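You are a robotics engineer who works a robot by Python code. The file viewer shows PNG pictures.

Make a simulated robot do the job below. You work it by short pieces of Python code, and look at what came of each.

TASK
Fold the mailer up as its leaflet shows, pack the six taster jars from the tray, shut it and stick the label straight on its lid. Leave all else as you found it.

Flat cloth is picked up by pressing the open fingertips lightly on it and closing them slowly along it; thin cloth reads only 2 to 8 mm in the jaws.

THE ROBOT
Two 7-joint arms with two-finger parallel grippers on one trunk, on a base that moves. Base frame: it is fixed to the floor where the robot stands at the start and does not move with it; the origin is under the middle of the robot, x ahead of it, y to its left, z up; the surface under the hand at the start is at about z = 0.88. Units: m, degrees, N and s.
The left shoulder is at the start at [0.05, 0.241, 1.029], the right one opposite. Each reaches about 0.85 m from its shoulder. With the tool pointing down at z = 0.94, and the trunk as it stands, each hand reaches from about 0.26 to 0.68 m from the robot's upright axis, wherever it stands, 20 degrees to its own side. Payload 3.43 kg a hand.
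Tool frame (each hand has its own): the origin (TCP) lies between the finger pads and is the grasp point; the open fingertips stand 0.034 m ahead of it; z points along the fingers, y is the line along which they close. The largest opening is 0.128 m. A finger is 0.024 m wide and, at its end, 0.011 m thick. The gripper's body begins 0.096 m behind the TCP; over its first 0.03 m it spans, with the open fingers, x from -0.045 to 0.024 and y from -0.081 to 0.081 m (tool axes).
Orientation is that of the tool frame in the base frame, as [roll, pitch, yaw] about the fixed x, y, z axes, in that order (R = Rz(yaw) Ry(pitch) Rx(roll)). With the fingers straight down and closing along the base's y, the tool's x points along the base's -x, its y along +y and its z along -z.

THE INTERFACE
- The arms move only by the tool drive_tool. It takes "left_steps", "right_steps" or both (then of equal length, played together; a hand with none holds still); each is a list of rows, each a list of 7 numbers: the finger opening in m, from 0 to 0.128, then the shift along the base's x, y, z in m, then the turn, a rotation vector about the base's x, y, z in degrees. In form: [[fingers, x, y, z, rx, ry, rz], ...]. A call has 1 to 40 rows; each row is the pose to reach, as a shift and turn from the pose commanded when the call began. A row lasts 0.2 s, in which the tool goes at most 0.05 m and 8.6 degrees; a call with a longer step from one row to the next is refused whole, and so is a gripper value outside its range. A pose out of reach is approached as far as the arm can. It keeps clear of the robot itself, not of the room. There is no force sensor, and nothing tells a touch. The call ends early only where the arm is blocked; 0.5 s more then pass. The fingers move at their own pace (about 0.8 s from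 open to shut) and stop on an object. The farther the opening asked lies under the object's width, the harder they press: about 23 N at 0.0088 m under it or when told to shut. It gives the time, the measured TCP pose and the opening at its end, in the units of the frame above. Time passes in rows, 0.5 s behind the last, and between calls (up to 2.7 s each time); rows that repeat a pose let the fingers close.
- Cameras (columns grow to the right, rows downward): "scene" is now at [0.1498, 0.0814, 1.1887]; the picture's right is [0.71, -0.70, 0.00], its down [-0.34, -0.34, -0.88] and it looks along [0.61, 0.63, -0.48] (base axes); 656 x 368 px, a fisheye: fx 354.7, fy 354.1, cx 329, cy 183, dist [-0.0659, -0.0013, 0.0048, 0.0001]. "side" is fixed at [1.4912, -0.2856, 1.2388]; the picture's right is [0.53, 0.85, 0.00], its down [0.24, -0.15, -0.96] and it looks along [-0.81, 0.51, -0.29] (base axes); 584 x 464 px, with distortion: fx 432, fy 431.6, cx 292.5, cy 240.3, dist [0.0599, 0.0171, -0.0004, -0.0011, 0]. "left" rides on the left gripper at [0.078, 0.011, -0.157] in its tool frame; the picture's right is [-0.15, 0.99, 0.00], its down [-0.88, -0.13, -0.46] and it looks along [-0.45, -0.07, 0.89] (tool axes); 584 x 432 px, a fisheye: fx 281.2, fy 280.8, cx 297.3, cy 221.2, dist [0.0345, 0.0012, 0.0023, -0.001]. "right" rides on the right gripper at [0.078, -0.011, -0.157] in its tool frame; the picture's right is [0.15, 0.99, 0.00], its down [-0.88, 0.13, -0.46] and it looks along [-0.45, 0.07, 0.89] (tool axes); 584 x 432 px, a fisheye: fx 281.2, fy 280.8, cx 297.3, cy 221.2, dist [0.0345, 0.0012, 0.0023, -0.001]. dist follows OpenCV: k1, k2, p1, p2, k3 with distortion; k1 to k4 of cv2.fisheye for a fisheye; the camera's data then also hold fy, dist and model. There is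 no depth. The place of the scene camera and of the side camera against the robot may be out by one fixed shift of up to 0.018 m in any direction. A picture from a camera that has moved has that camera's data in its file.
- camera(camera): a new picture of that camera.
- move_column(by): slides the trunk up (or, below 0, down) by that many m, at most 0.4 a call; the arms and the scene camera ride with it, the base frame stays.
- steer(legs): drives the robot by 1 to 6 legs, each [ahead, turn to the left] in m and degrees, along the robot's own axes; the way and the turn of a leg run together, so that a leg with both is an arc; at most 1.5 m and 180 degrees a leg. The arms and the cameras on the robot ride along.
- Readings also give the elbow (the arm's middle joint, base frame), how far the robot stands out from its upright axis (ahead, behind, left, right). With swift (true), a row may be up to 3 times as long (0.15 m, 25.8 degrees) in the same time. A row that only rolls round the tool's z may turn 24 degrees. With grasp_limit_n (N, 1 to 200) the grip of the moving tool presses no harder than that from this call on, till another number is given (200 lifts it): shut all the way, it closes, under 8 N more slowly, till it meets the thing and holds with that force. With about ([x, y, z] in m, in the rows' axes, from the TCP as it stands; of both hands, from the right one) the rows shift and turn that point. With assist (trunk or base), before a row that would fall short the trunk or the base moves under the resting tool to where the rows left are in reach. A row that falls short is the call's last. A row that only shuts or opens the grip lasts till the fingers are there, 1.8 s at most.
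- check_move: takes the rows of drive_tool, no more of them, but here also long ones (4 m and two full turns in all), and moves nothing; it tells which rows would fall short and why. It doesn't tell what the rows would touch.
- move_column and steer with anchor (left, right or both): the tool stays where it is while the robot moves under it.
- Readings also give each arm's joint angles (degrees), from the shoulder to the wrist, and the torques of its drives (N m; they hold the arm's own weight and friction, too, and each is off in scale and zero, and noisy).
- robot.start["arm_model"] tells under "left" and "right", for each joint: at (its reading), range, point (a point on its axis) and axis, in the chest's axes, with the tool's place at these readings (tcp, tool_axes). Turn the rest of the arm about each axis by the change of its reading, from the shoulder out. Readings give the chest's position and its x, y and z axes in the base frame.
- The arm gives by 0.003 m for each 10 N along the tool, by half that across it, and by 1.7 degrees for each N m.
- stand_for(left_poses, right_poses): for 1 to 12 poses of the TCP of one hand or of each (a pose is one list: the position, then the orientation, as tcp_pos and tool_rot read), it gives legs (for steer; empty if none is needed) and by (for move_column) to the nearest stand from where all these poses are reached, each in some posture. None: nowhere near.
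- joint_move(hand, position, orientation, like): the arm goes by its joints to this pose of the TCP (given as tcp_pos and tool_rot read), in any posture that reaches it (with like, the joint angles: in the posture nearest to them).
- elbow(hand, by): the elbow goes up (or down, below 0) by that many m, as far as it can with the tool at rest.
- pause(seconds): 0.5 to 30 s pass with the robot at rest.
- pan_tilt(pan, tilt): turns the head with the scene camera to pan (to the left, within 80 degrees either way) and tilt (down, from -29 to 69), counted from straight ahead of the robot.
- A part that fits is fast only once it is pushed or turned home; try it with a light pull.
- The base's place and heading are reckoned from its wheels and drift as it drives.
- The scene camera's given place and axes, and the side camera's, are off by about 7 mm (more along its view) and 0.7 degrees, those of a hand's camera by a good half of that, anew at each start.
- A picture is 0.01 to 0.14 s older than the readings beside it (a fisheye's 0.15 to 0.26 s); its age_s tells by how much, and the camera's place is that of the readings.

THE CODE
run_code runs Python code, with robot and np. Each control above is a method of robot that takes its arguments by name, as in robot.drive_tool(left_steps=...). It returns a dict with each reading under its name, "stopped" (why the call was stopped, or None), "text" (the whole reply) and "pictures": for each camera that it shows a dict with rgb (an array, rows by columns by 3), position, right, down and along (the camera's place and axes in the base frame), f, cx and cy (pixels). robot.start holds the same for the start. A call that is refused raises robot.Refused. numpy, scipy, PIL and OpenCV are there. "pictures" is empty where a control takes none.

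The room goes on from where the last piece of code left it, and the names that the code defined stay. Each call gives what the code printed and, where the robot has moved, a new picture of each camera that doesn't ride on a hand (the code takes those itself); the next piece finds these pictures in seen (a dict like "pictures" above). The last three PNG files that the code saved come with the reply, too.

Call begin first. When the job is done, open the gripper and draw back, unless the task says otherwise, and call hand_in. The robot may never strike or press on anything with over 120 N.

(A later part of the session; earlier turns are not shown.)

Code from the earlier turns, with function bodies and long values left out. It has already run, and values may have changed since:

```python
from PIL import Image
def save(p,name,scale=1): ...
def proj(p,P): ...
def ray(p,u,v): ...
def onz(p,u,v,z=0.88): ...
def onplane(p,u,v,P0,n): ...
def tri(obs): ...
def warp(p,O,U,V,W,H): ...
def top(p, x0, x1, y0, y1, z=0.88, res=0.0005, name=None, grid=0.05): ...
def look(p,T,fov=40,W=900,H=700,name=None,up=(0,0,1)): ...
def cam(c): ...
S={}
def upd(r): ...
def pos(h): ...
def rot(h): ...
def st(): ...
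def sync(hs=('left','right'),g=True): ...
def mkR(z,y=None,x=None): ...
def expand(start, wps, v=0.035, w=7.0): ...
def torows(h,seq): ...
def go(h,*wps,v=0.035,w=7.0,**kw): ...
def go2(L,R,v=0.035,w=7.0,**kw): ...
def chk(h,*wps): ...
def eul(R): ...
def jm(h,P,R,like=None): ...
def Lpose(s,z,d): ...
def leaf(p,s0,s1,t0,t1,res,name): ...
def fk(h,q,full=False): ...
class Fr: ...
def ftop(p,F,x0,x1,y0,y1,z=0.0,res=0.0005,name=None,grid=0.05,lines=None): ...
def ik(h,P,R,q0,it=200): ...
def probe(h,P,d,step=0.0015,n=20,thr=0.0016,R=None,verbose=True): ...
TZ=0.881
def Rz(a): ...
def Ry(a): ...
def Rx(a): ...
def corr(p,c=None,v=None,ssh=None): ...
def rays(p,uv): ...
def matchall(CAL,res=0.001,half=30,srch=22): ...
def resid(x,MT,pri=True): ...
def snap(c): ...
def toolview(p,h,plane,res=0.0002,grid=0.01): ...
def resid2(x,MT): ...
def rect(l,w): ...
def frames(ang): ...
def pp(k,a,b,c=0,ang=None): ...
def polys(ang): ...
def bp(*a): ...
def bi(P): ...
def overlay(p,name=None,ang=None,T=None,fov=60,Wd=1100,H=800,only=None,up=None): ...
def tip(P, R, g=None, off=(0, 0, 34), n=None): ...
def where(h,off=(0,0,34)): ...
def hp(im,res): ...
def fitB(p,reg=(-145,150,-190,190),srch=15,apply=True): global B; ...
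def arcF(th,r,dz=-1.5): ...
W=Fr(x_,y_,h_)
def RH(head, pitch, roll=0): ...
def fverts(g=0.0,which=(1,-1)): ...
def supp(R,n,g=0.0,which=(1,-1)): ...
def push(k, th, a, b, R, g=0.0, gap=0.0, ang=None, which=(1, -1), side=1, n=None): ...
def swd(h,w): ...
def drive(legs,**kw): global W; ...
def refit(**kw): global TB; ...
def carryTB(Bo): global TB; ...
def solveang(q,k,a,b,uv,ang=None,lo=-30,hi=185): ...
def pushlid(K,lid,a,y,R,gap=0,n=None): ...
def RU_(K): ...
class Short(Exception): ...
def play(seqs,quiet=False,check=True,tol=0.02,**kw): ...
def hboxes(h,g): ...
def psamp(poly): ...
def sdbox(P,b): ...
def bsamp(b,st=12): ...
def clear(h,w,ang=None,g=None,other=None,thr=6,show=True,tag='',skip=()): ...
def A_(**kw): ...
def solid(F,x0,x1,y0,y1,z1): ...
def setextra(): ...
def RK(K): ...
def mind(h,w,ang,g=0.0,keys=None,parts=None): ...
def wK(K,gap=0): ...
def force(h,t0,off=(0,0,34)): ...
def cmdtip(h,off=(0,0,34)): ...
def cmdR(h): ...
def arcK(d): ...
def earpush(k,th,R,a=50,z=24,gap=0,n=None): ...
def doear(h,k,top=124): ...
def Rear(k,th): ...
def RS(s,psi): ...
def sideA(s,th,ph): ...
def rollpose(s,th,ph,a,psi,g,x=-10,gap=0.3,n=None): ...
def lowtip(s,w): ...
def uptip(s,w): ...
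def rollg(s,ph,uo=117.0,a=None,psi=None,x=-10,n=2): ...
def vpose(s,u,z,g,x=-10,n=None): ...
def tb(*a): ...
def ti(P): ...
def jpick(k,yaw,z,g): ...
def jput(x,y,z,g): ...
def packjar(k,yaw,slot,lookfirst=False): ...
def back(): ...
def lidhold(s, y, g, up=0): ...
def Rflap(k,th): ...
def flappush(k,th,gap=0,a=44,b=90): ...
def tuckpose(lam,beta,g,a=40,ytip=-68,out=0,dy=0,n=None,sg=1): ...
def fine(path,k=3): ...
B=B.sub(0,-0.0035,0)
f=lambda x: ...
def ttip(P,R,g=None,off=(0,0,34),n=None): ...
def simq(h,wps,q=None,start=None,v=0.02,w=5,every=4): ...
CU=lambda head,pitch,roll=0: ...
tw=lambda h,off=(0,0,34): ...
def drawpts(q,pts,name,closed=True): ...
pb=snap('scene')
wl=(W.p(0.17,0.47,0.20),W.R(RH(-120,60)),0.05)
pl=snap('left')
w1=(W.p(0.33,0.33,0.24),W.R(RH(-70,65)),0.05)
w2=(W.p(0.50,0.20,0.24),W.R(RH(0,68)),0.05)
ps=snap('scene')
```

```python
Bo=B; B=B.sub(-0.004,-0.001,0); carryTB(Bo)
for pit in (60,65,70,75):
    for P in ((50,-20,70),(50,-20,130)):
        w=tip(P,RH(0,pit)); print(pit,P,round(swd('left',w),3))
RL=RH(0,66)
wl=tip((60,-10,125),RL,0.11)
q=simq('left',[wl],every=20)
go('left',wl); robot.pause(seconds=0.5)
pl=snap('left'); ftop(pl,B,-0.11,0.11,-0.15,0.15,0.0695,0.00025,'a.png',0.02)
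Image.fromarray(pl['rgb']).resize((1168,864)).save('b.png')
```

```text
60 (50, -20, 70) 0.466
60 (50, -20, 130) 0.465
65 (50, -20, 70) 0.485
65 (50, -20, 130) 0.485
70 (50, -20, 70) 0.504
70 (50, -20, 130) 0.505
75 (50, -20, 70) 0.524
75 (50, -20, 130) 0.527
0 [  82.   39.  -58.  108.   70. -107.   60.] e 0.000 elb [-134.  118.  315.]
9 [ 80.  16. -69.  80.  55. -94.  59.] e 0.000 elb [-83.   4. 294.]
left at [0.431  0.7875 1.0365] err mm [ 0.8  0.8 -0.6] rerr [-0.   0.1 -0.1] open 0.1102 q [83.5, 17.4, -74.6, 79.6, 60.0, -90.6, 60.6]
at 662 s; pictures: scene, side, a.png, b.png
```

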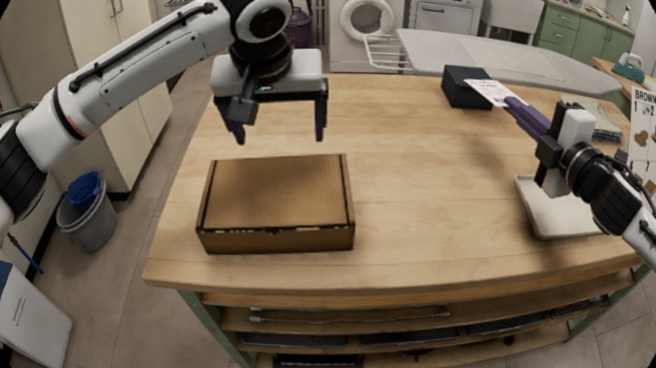

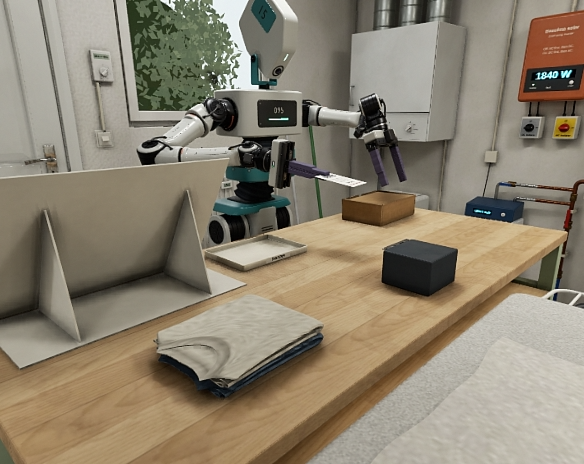

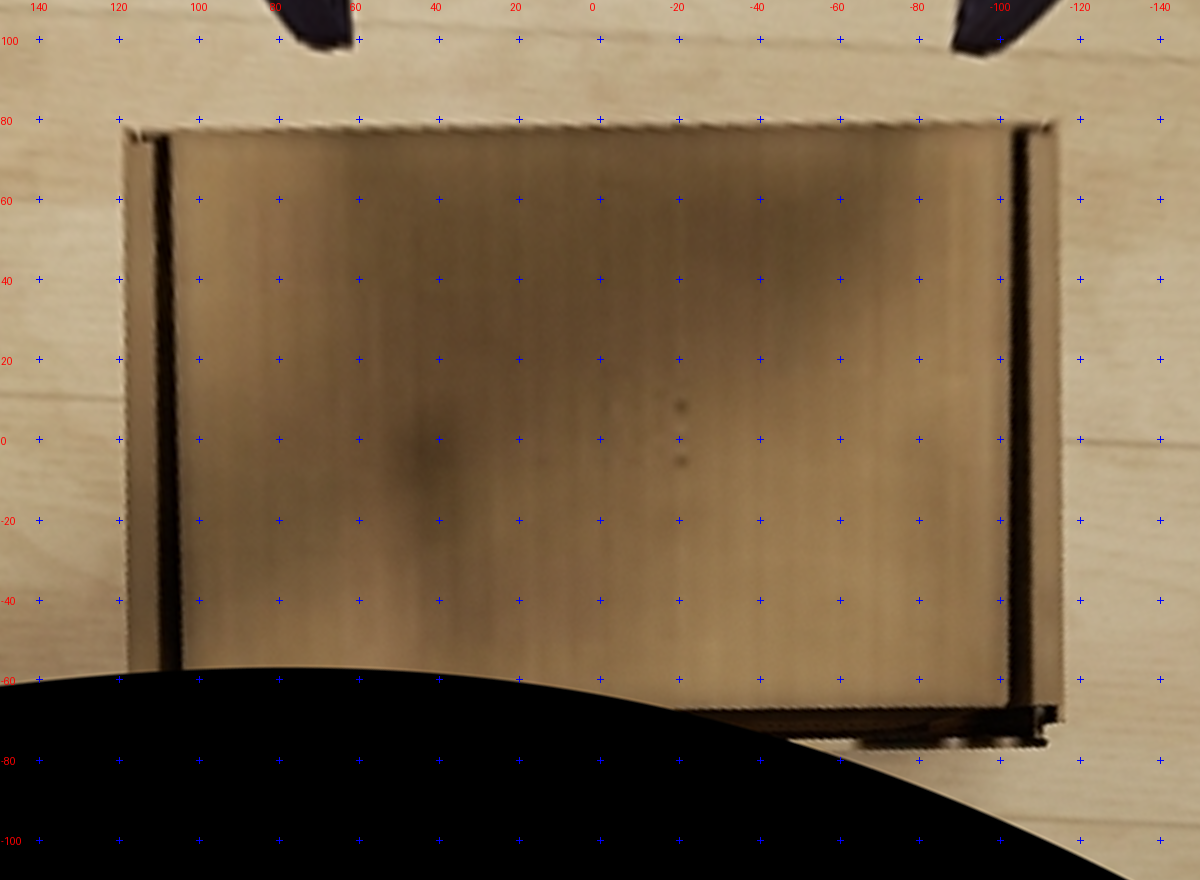

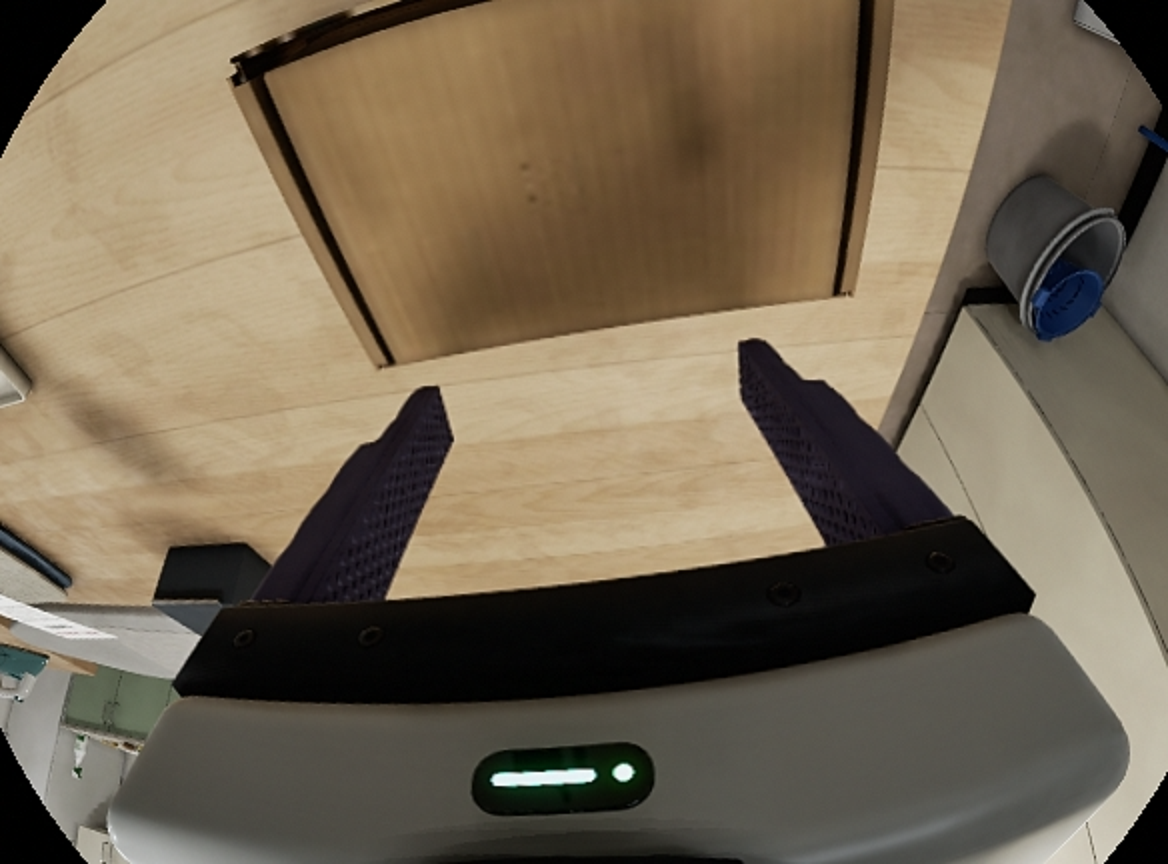

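```python
from scipy.ndimage import map_coordinates
def edgefit(p,P0,P1,pol,half=3.0,n=30,ch=None):
    # P0,P1: B mm (3D). Finds the strongest edge (pol=+1: brighter to the left of the run) ; returns offsets at both ends, rms
    P0=np.array(P0,float);P1=np.array(P1,float); d=P1-P0; L=np.linalg.norm(d[:2]); nr=np.array([-d[1],d[0],0])/L
    G=p['rgb'].astype(float); G=G.mean(2) if ch is None else G[...,ch]
    s=np.arange(-half,half+1e-6,0.1); ts=np.linspace(0,1,n); off=[]
    for t in ts:
        prof=0
        for dt in np.linspace(-0.5,0.5,5)/n:
            X=P0+d*(t+dt)+s[:,None]*nr; uv=proj(p,np.array([bp(x) for x in X])); prof=prof+map_coordinates(G,[uv[:,1],uv[:,0]],order=1)
        g=np.gradient(prof)*pol; g=np.clip(g-0.35*g.max(),0,None); off.append((g*s).sum()/(g.sum()+1e-9))
    off=np.array(off); k=np.ones(n,bool)
    for _ in range(3):
        c=np.polyfit(ts[k],off[k],1); r=off-np.polyval(c,ts); k=np.abs(r)<max(0.3,2.5*r[k].std())
    A=P0+nr*c[1]; Bq=P1+nr*(c[0]+c[1]); return A,Bq,r[k].std()
def ang(A,Bq,ref): return (np.degrees(np.arctan2(*(Bq-A)[1::-1]))-ref+180)%360-180
def lidedges(p,z=(67.5,70),x=(-55,65),show=True,half=2.5):
    zz=lambda xx:np.interp(xx,[-70,76],z)
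    out={}
    out['L']=edgefit(p,(x[0],104.5,zz(x[0])),(x[1],104.5,zz(x[1])),-1,half)
    out['R']=edgefit(p,(x[0],-104.5,zz(x[0])),(x[1],-104.5,zz(x[1])),1,half)
    out['K']=edgefit(p,(76,-98,z[1]),(76,98,z[1]),-1,half)
    if show:
        for k,(A,Bq,r) in out.items(): print(k,np.round(A,1),np.round(Bq,1),'ang %.2f rms %.2f'%(ang(A,Bq,90 if k=='K' else 0),r))
    return out
Bo=B; B=B.sub(0.002,0.0013,0.45); carryTB(Bo)
lidedges(pl)
RL=RH(0,78); RR=CU(0,9,90)
wl=tip((75,-20,135),RL,0.11); wr=tip((-38,-20,115),RR,0.0); wr0=tip((-20,-200,150),CU(8,9,90),0.0)
clear('right',wr,other=wl); clear('left',wl,other=wr)
q=simq('right',[wr0,wr],every=4)
chk('right',wr0,wr,tip((-38,-20,84),RR),tip((-85,-20,90),RR)); chk('left',wl,tip((55,-20,70),RL));
```

```text
L [-55.  104.4  67.8] [ 65.  105.4  69.8] ang 0.45 rms 0.07
R [ -55.  -103.7   67.8] [  65.  -104.5   69.8] ang -0.36 rms 0.04
K [ 76.5 -98.   70. ] [76.4 98.  70. ] ang 0.04 rms 0.09
 sw 0.40 
 sw 0.56 
0 [ 27.  62. -38. 117.  -3. -34. -21.] e 0.000 elb [-295. -815.  210.]
4 [ 25.  55. -41. 124. -11. -45. -22.] e 0.000 elb [-288. -792.  175.]
8 [ 23.  45. -46. 129. -19. -55. -25.] e 0.000 elb [-278. -755.  135.]
12 [ 22.  31. -54. 128. -30. -65. -29.] e 0.000 elb [-266. -691.   91.]
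16 [ 22.  15. -61. 119. -42. -72. -29.] e 0.000 elb [-256. -609.   64.]
20 [ 23.   0. -67. 106. -51. -77. -26.] e 0.000 elb [-255. -530.   58.]
every row is in reach
every row is in reach
at 662 s; pictures: scene, side
```

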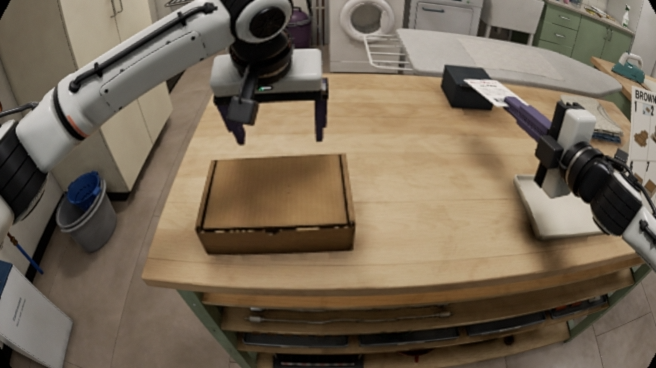

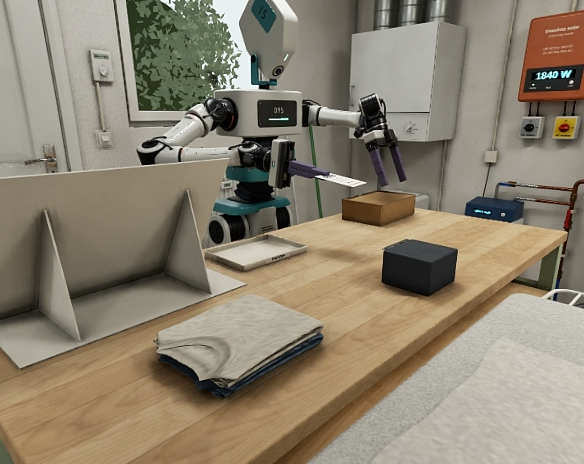

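```python
go('left',wl)
wr0=tip((-40,-220,130),CU(5,9,90),0.0)
go('right',wr0,wr,v=0.025)
robot.pause(seconds=0.7)
print(where('right'))
pl=snap('left'); pr=snap('right'); pd=snap('side')
ftop(pl,B,-0.11,0.11,-0.15,0.15,0.105,0.00025,'a.png',0.02)
look(pr,bp(0,-20,90),50,1000,700,'b.png')
```

```text
left at [0.4569 0.7866 1.0483] err mm [ 1.4  0.4 -1. ] rerr [-0.2 -0.2 -0. ] open 0.1102 q [87.9, 6.5, -71.7, 53.0, 68.5, -94.5, 46.3]
right at [0.3231 0.7419 1.0014] err mm [ 0.3 -1.2  0.1] rerr [0.1 0.1 0. ] open 0.0 q [20.4, -0.6, -64.9, 105.9, -52.6, -75.0, -28.0]
[-38.0908 -21.2449 115.0226]
at 669 s; pictures: scene, side, a.png, b.png
```

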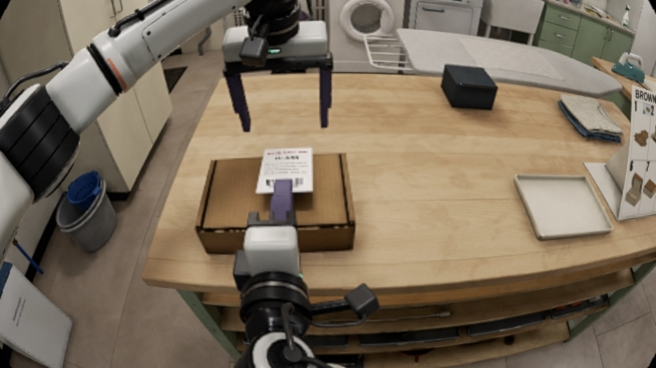

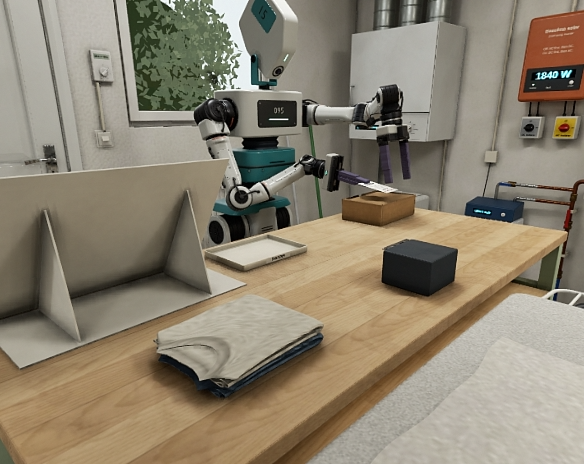

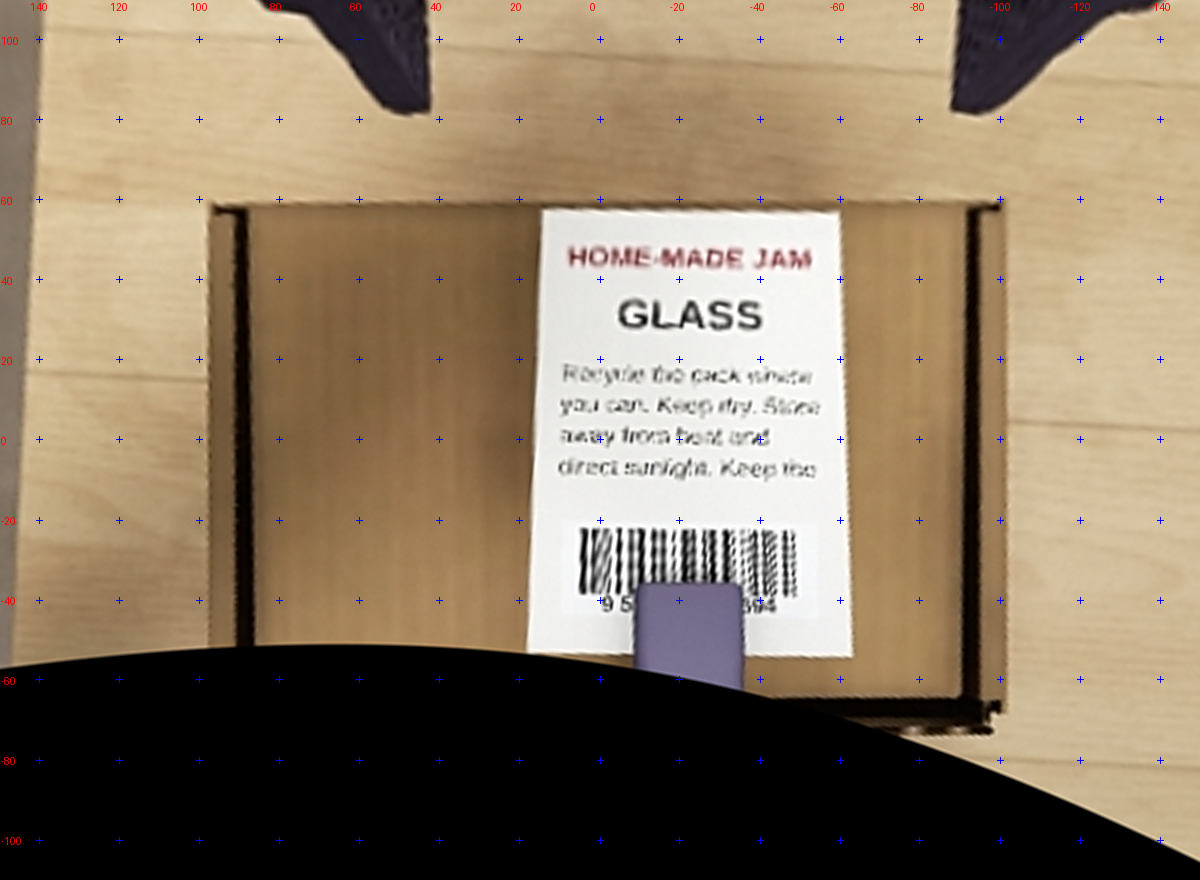

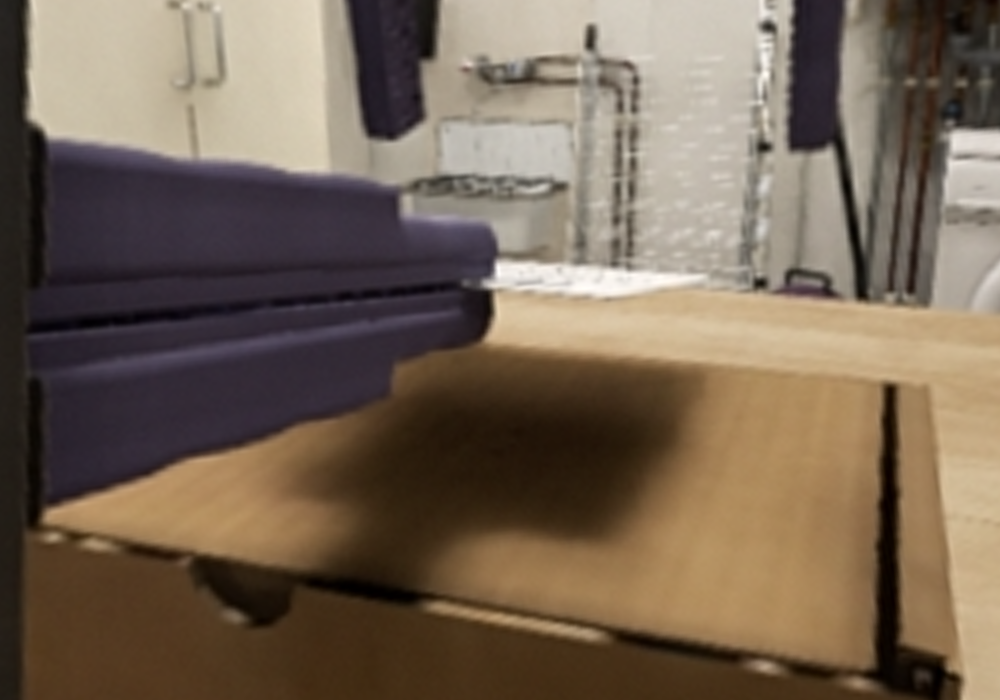

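```python
def labedges(p,zf,yc=-22,xs=(-54,59),show=True,half=3.5,xr=None):
    # zf(x): height of label
    xa,xb=xr or (xs[0]+6,xs[1]-6); out={}
    out['L']=edgefit(p,(xa,yc+38.2,zf(xa)),(xb,yc+38.2,zf(xb)),-1,half,ch=2)
    out['R']=edgefit(p,(xa,yc-38.2,zf(xa)),(xb,yc-38.2,zf(xb)),1,half,ch=2)
    out['K']=edgefit(p,(xs[1],yc-33,zf(xs[1])),(xs[1],yc+33,zf(xs[1])),-1,half,ch=2)
    if show:
        for k,(A,Bq,r) in out.items(): print('label',k,np.round(A,1),np.round(Bq,1),'ang %.2f rms %.2f'%(ang(A,Bq,90 if k=='K' else 0),r))
    return out
def zfR():
    P=where('right'); d=B.Rz.inv().apply(rot('right').apply([0,0,1])); return lambda x:P[2]+(x-P[0])*d[2]/d[0]
lidedges(pl,x=(-45,65)); labedges(pl,zfR())
RR=CU(0,8,90)
go('right',tip((-37,-18,90),RR,0.0,n=6)); robot.pause(seconds=0.5)
print(where('right'))
pl=snap('left'); pr=snap('right')
lidedges(pl,x=(-45,65)); labedges(pl,zfR(),yc=-20,xs=(-53,60))
ftop(pl,B,-0.11,0.11,-0.15,0.15,0.076,0.00025,'a.png',0.02)
look(pr,bp(10,-20,75),40,1000,700,'b.png')
```

```text
L [-45.  103.6  67.9] [ 65.  104.7  69.8] ang 0.53 rms 0.09
R [ -45.  -105.5   67.9] [  65.  -106.    69.8] ang -0.26 rms 0.05
K [ 77.2 -98.   70. ] [76.6 98.  70. ] ang 0.18 rms 0.09
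label L [-48.   16.7 116.6] [ 53.   15.4 100.4] ang -0.76 rms 0.09
label R [-48.  -59.7 116.6] [ 53.  -61.1 100.4] ang -0.82 rms 0.04
label K [ 62.2 -55.   99.5] [62.2 11.  99.5] ang 0.03 rms 0.07
right at [0.3234 0.7456 0.9759] err mm [0.4 0.3 0.2] rerr [0.1 0.1 0. ] open 0.0 q [19.2, 0.3, -66.2, 101.9, -56.0, -72.3, -22.6]
[-36.5761 -17.8185  90.1094]
L [-45.  103.6  67.9] [ 65.  104.6  69.8] ang 0.54 rms 0.07
R [ -45.  -105.6   67.9] [  65.  -106.1   69.8] ang -0.28 rms 0.06
K [ 77.3 -98.   70. ] [76.6 98.  70. ] ang 0.19 rms 0.10
label L [-47.   18.2  91.6] [54.  16.9 77.2] ang -0.77 rms 0.09
label R [-47.  -58.   91.6] [ 54.  -59.4  77.2] ang -0.82 rms 0.06
label K [ 61.2 -53.   76.4] [61.4 13.  76.4] ang -0.22 rms 0.99
at 671 s; pictures: scene, side, a.png, b.png
```

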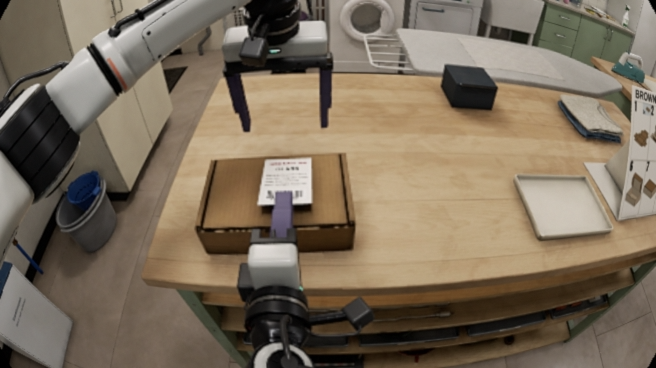

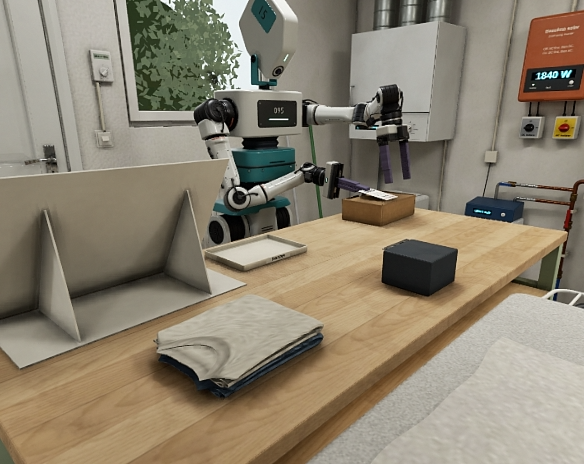

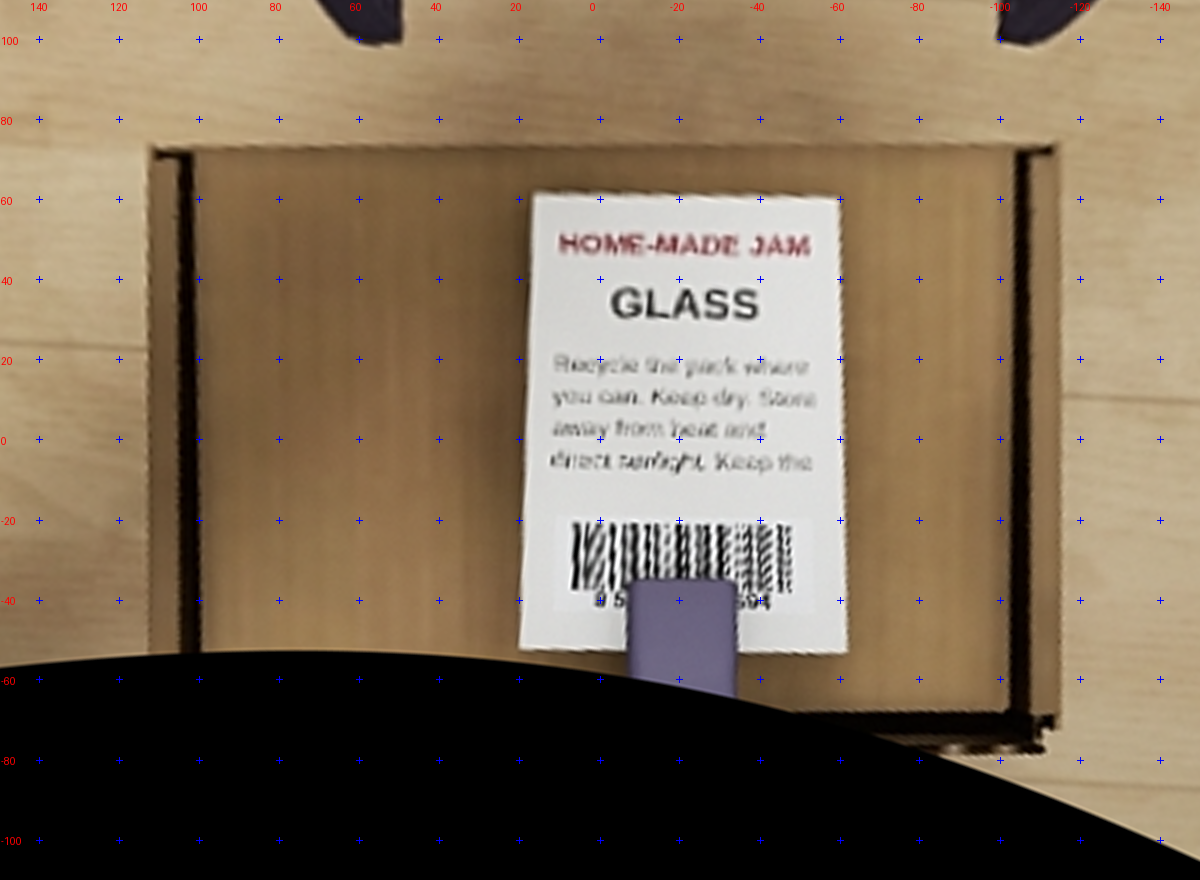

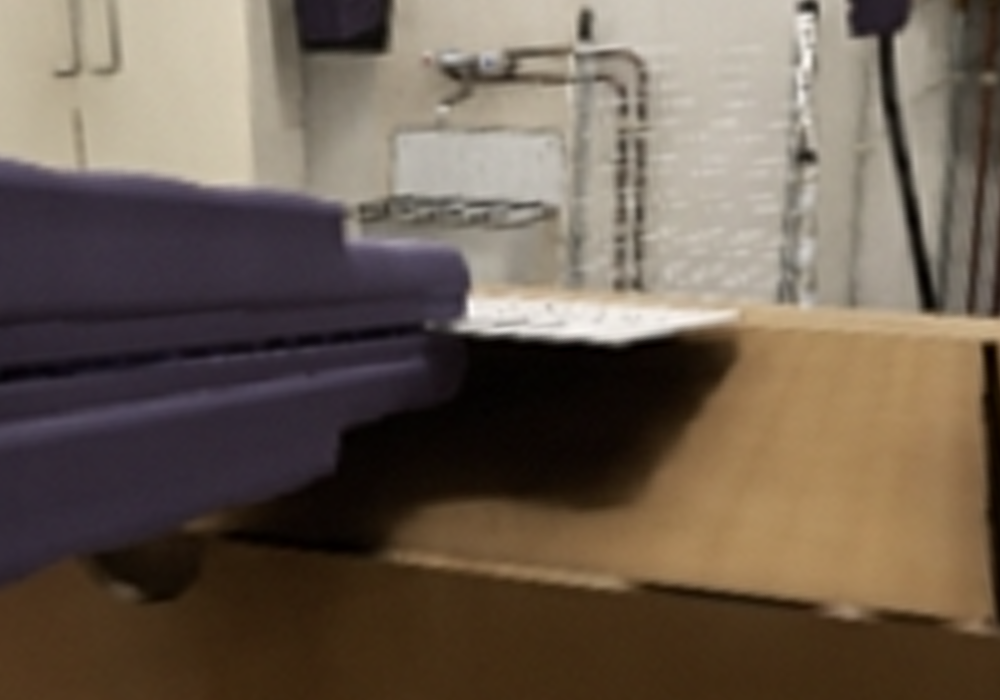

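```python
RR=CU(0.95,8,90)
go('right',tip((-38.7,-19,88),RR,0.0,n=5)); robot.pause(seconds=0.5)
print(where('right'))
pl=snap('left'); pr=snap('right'); pd=snap('side')
lidedges(pl,x=(-45,65)); labedges(pl,zfR(),yc=-20,xs=(-53,61),half=4)
look(pr,bp(30,-30,72),25,1000,600,'a.png'); look(pd,bp(0,-20,72),12,1000,600,'b.png')
```

```text
right at [0.3232 0.7418 0.9747] err mm [ 1.3 -1.5  1. ] rerr [ 0.2  0.1 -0. ] open 0.0 q [19.8, 1.8, -67.0, 102.6, -54.9, -71.9, -21.9]
[-37.9343 -20.8348  88.9681]
L [-45.  103.6  67.9] [ 65.  104.7  69.8] ang 0.55 rms 0.08
R [ -45.  -105.5   67.9] [  65.  -106.    69.8] ang -0.26 rms 0.06
K [ 77.3 -98.   70. ] [76.6 98.  70. ] ang 0.20 rms 0.11
label L [-47.   16.9  90.2] [55.  17.3 75.9] ang 0.19 rms 0.12
label R [-47.  -59.1  90.2] [ 55.  -58.9  75.9] ang 0.11 rms 0.04
label K [ 61.8 -53.   75.1] [60.9 13.  75.1] ang 0.82 rms 0.69
at 672 s; pictures: scene, side, a.png, b.png
```

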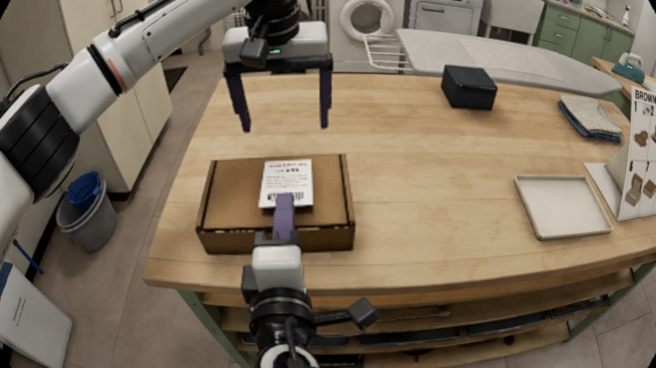

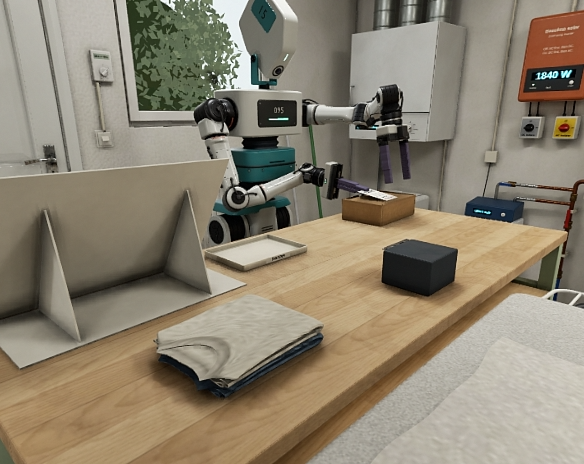

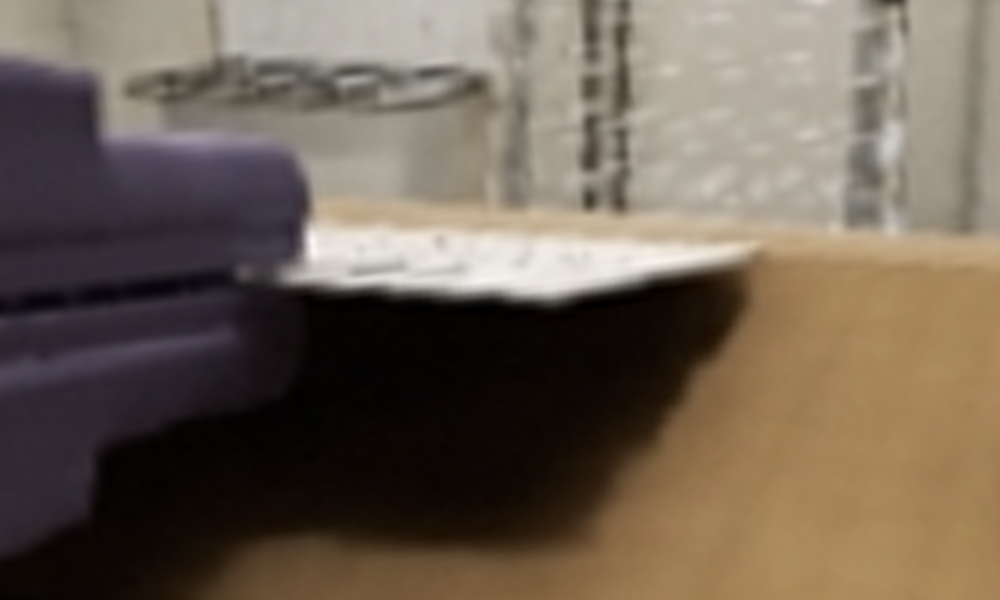

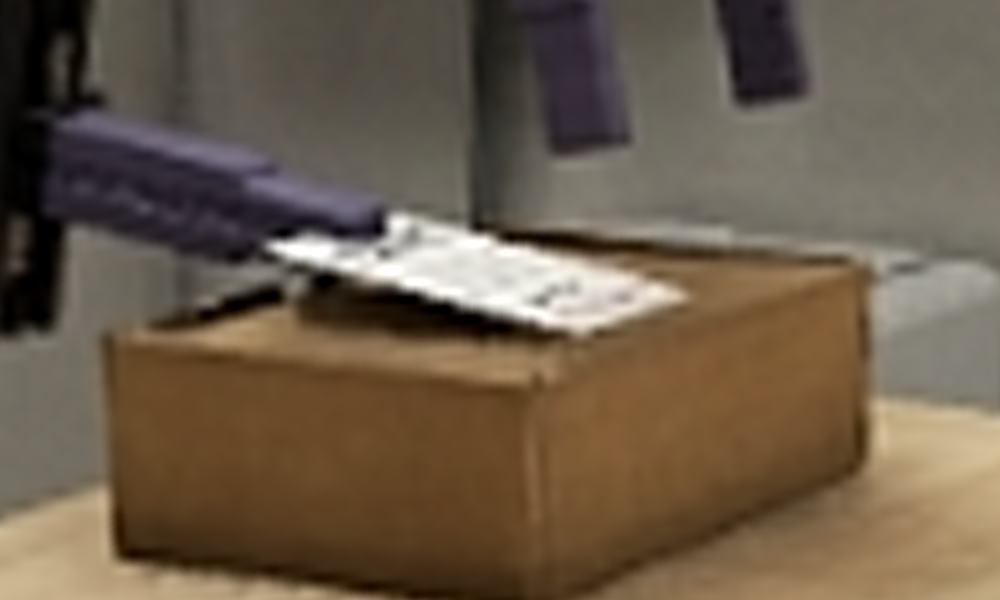

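```python
t0r=list(S['right_joint torques'])
go('right',tip((-38.9,-18.6,83),RR,0.0,n=6)); robot.pause(seconds=0.5)
print(where('right'),force('right',t0r))
pl=snap('left'); pr=snap('right'); pd=snap('side')
lidedges(pl,x=(-45,65)); labedges(pl,zfR(),yc=-20,xs=(-53,61),half=3)
look(pr,bp(30,-30,72),25,1000,600,'a.png'); ftop(pl,B,-0.08,0.09,-0.12,0.12,0.0705,0.00025,'b.png',0.02)
```

```text
right at [0.3222 0.7435 0.9702] err mm [ 0.6 -0.1  1.5] rerr [ 0.2 -0.  -0. ] open 0.0 q [19.6, 1.9, -67.2, 102.0, -55.6, -71.6, -21.0]
[-38.3533 -18.9094  84.5269] (array([-0.1, -0.1,  1.5]), array([ 0.22,  0.37, -0.37, -0.05, -0.21,  0.15,  0.08]))
L [-45.  103.7  67.9] [ 65.  104.7  69.8] ang 0.54 rms 0.08
R [ -45.  -105.5   67.9] [  65.  -106.1   69.8] ang -0.29 rms 0.05
K [ 77.3 -98.   70. ] [76.6 98.  70. ] ang 0.20 rms 0.10
label L [-47.   17.3  85.7] [55.  17.7 71.6] ang 0.23 rms 0.12
label R [-47.  -58.7  85.7] [ 55.  -58.7  71.6] ang 0.02 rms 0.05
label K [ 61.1 -53.   70.7] [62.6 13.  70.7] ang -1.33 rms 1.33
at 674 s; pictures: scene, side, a.png, b.png
```

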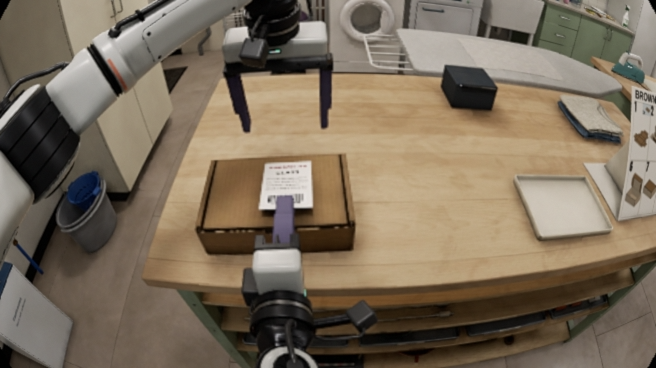

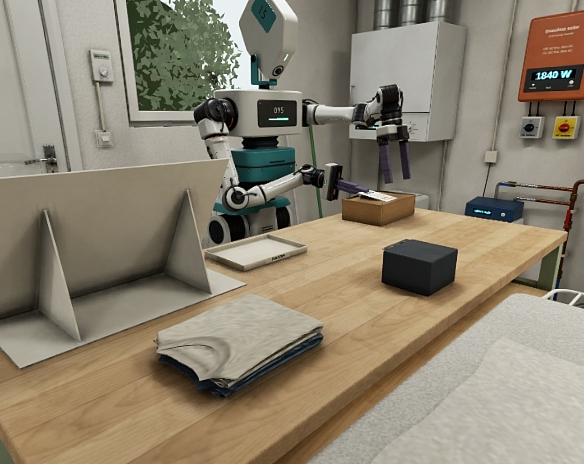

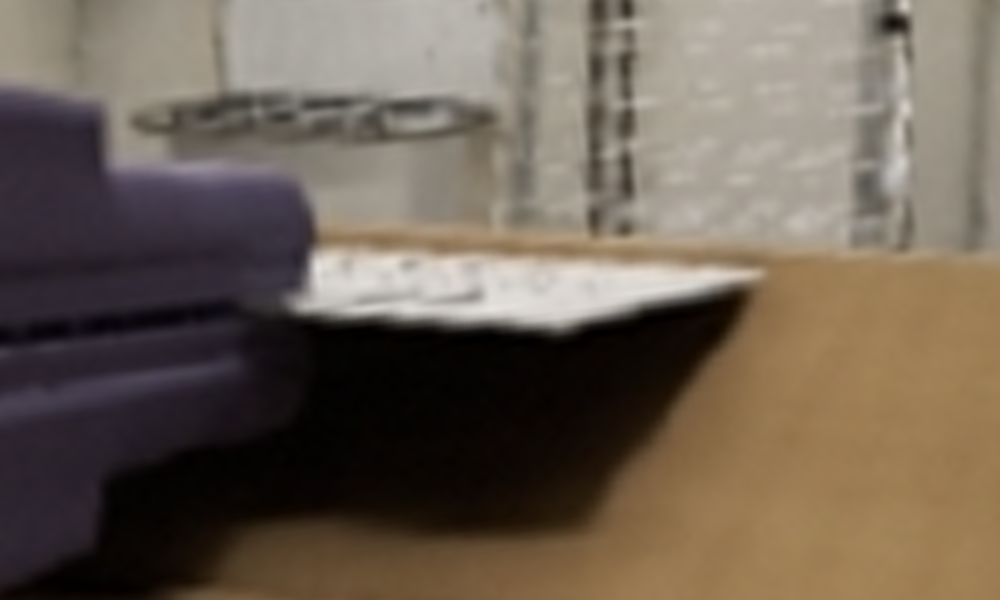

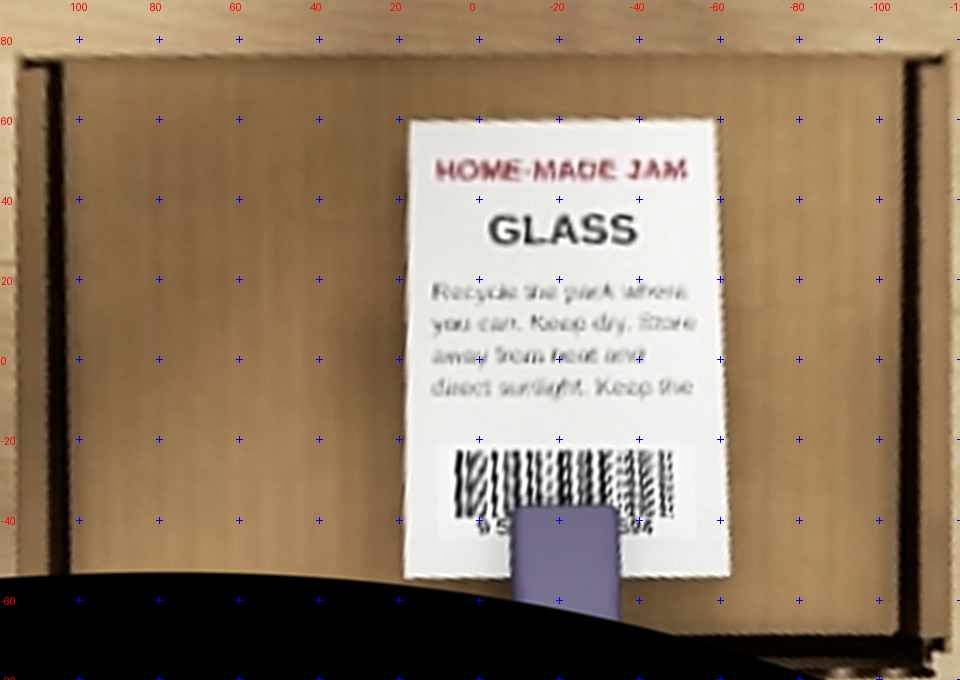

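```python
go('left',tip((65,-20.5,110),RL,0.036),tip((65,-20.5,80),RL,0.036,n=5))
print(where('left')); t0=list(S['left_joint torques'])
for z in (75,72.5,70.5):
    go('left',tip((65,-20.5,z),RL,0.036,n=3),quiet=True); print(z,where('left'),force('left',t0)[0],where('right'))
pl=snap('left'); pr=snap('right')
look(pr,bp(30,-30,72),25,1000,600,'a.png'); ftop(pl,B,-0.08,0.09,-0.12,0.12,0.0705,0.00025,'b.png',0.02)
```

```text
left at [0.4468 0.7838 0.9938] err mm [ 0.7  1.2 -0.5] rerr [-0.2 -0.1  0.1] open 0.0357 q [81.8, 8.7, -73.0, 58.4, 65.6, -91.0, 49.5]
[ 65.9985 -19.6543  79.5432]
75 [ 65.8894 -21.1096  74.8309] [ 0.2 -0.2 -0.4] [-38.3614 -18.9175  84.1681]
72.5 [ 65.7238 -20.8267  73.6432] [-0.1 -0.1  3.5] [-38.3614 -18.9175  84.1681]
70.5 [ 65.6558 -20.8909  73.4556] [-0.5  0.3  6.9] [-38.4874 -18.9819  84.2681]
at 679 s; pictures: scene, side, a.png, b.png
```

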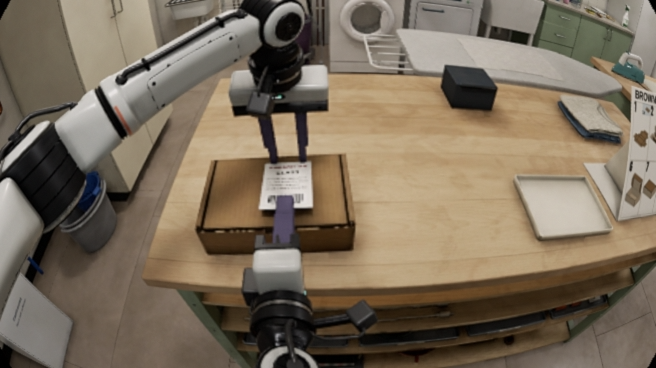

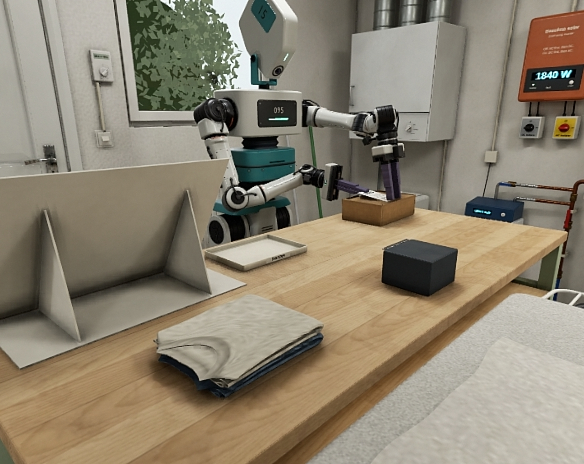

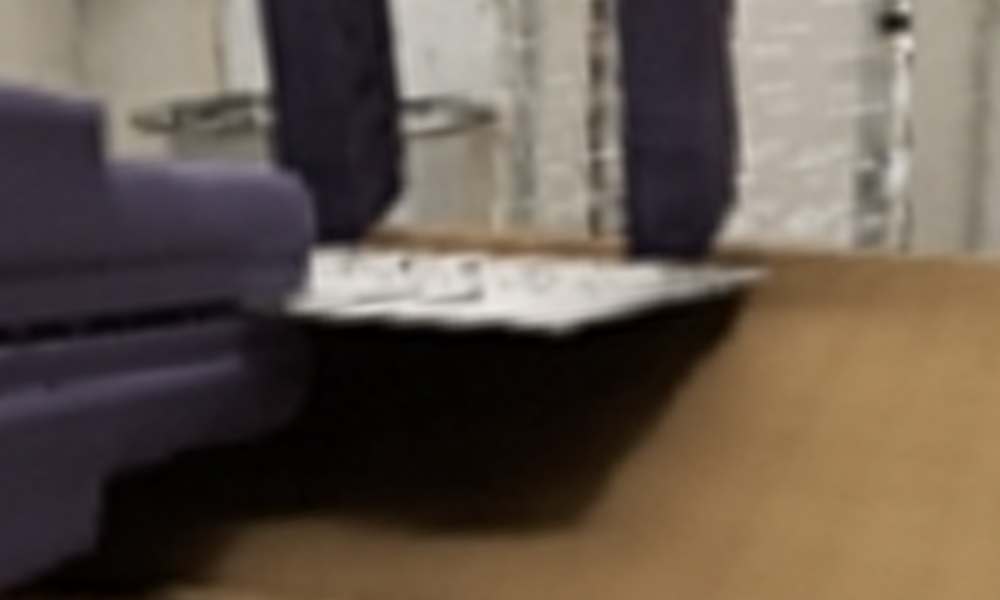

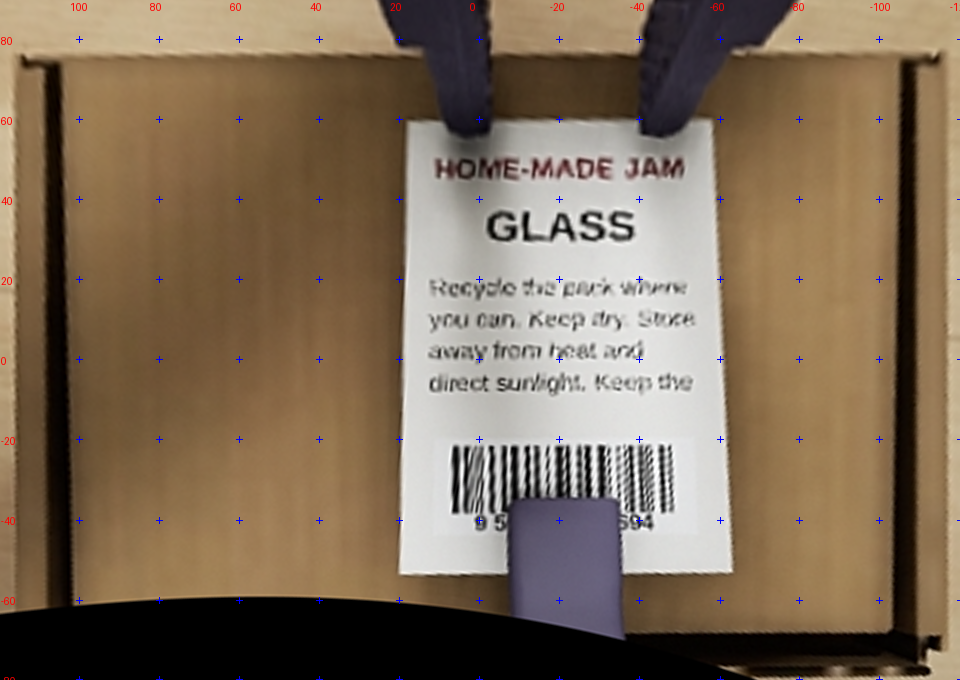

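```python
go('right',tip((-38.9,-18.6,85),RR,0.006,n=5)); robot.pause(seconds=0.5)
print(where('right'),where('left'))
pl=snap('left'); pr=snap('right')
look(pr,bp(30,-30,72),25,1000,600,'a.png'); ftop(pl,B,-0.08,0.09,-0.12,0.12,0.0705,0.00025,'b.png',0.02)
```

```text
right at [0.3216 0.7425 0.9724] err mm [ 0.  -1.1  1.7] rerr [ 0.1 -0.1 -0. ] open 0.0059 q [19.5, 1.9, -67.2, 102.2, -55.5, -71.7, -21.2]
[-39.2323 -19.6839  86.7269] [ 65.5299 -20.9552  73.4556]
at 681 s; pictures: scene, side, a.png, b.png
```

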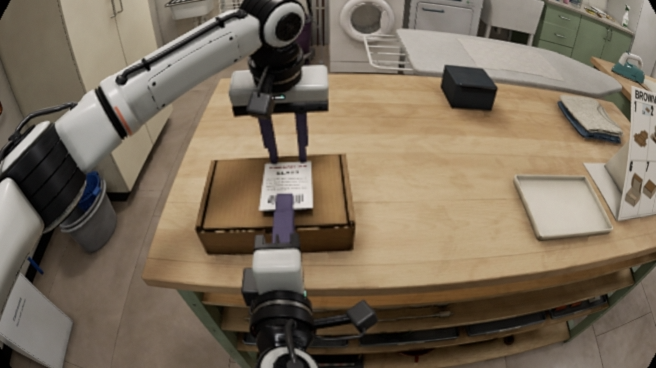

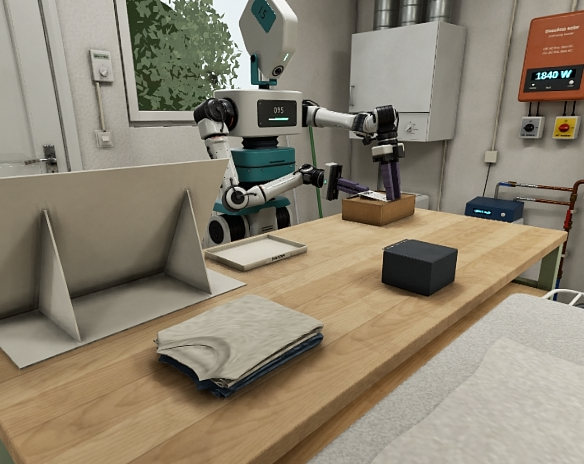

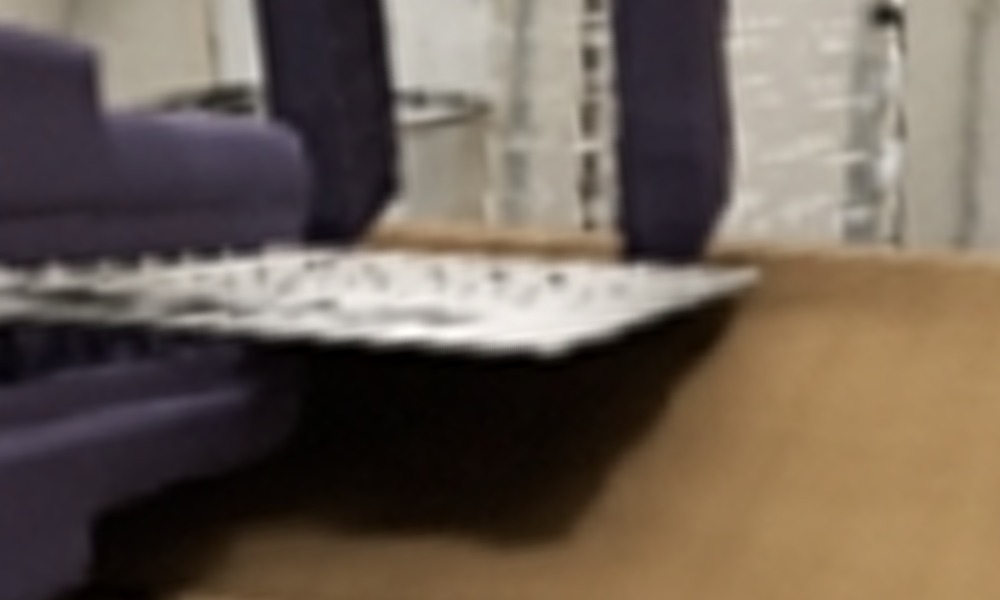

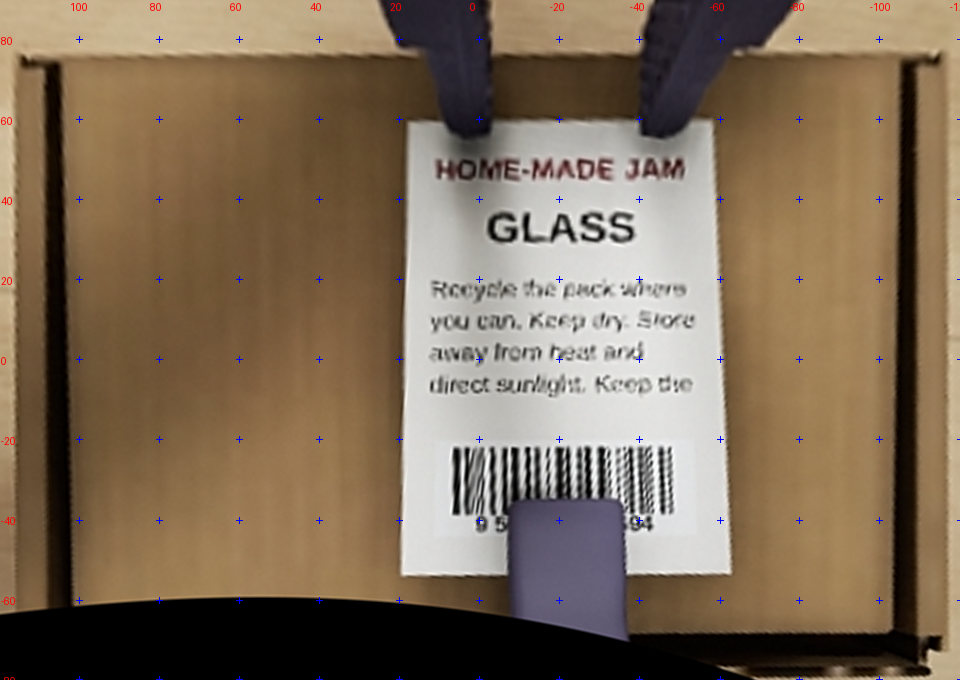

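```python
go('right',tip((-60,-18.6,84.5),RR,0.006,n=10),tip((-75,-18.6,86),RR,0.006,n=4),tip((-95,-18.6,92),RR,0.006,n=3)); robot.pause(seconds=0.5)
print(where('right'),where('left'))
pl=snap('left'); pr=snap('right')
zl=lambda x:np.interp(x,[-70,76],[68,70.5])
lidedges(pl,x=(-45,65)); labedges(pl,zl,yc=-20,xs=(-54,60),half=3,xr=(-48,40))
look(pr,bp(0,-20,72),30,1000,600,'a.png'); ftop(pl,B,-0.08,0.09,-0.12,0.12,0.0695,0.00025,'b.png',0.02)
```

```text
right at [0.2682 0.7261 0.9797] err mm [-0.  -0.2  2. ] rerr [ 0.  -0.1 -0. ] open 0.0058 q [13.9, 3.0, -71.6, 110.0, -60.9, -76.8, -23.7]
[-95.0871 -18.832   94.0269] [ 65.3457 -20.9726  73.643 ]
L [-45.  103.7  67.9] [ 65.  105.1  69.8] ang 0.73 rms 0.05
R [ -45.  -104.5   67.9] [  65.  -105.3   69.8] ang -0.40 rms 0.04
K [ 77.3 -98.   70. ] [76.9 98.  70. ] ang 0.11 rms 0.13
label L [-48.   17.4  68.4] [40.  18.1 69.9] ang 0.47 rms 0.11
label R [-48.  -58.1  68.4] [ 40.  -58.4  69.9] ang -0.21 rms 0.04
label K [ 60.5 -53.   70.2] [61.4 13.  70.2] ang -0.81 rms 1.45
at 685 s; pictures: scene, side, a.png, b.png
```

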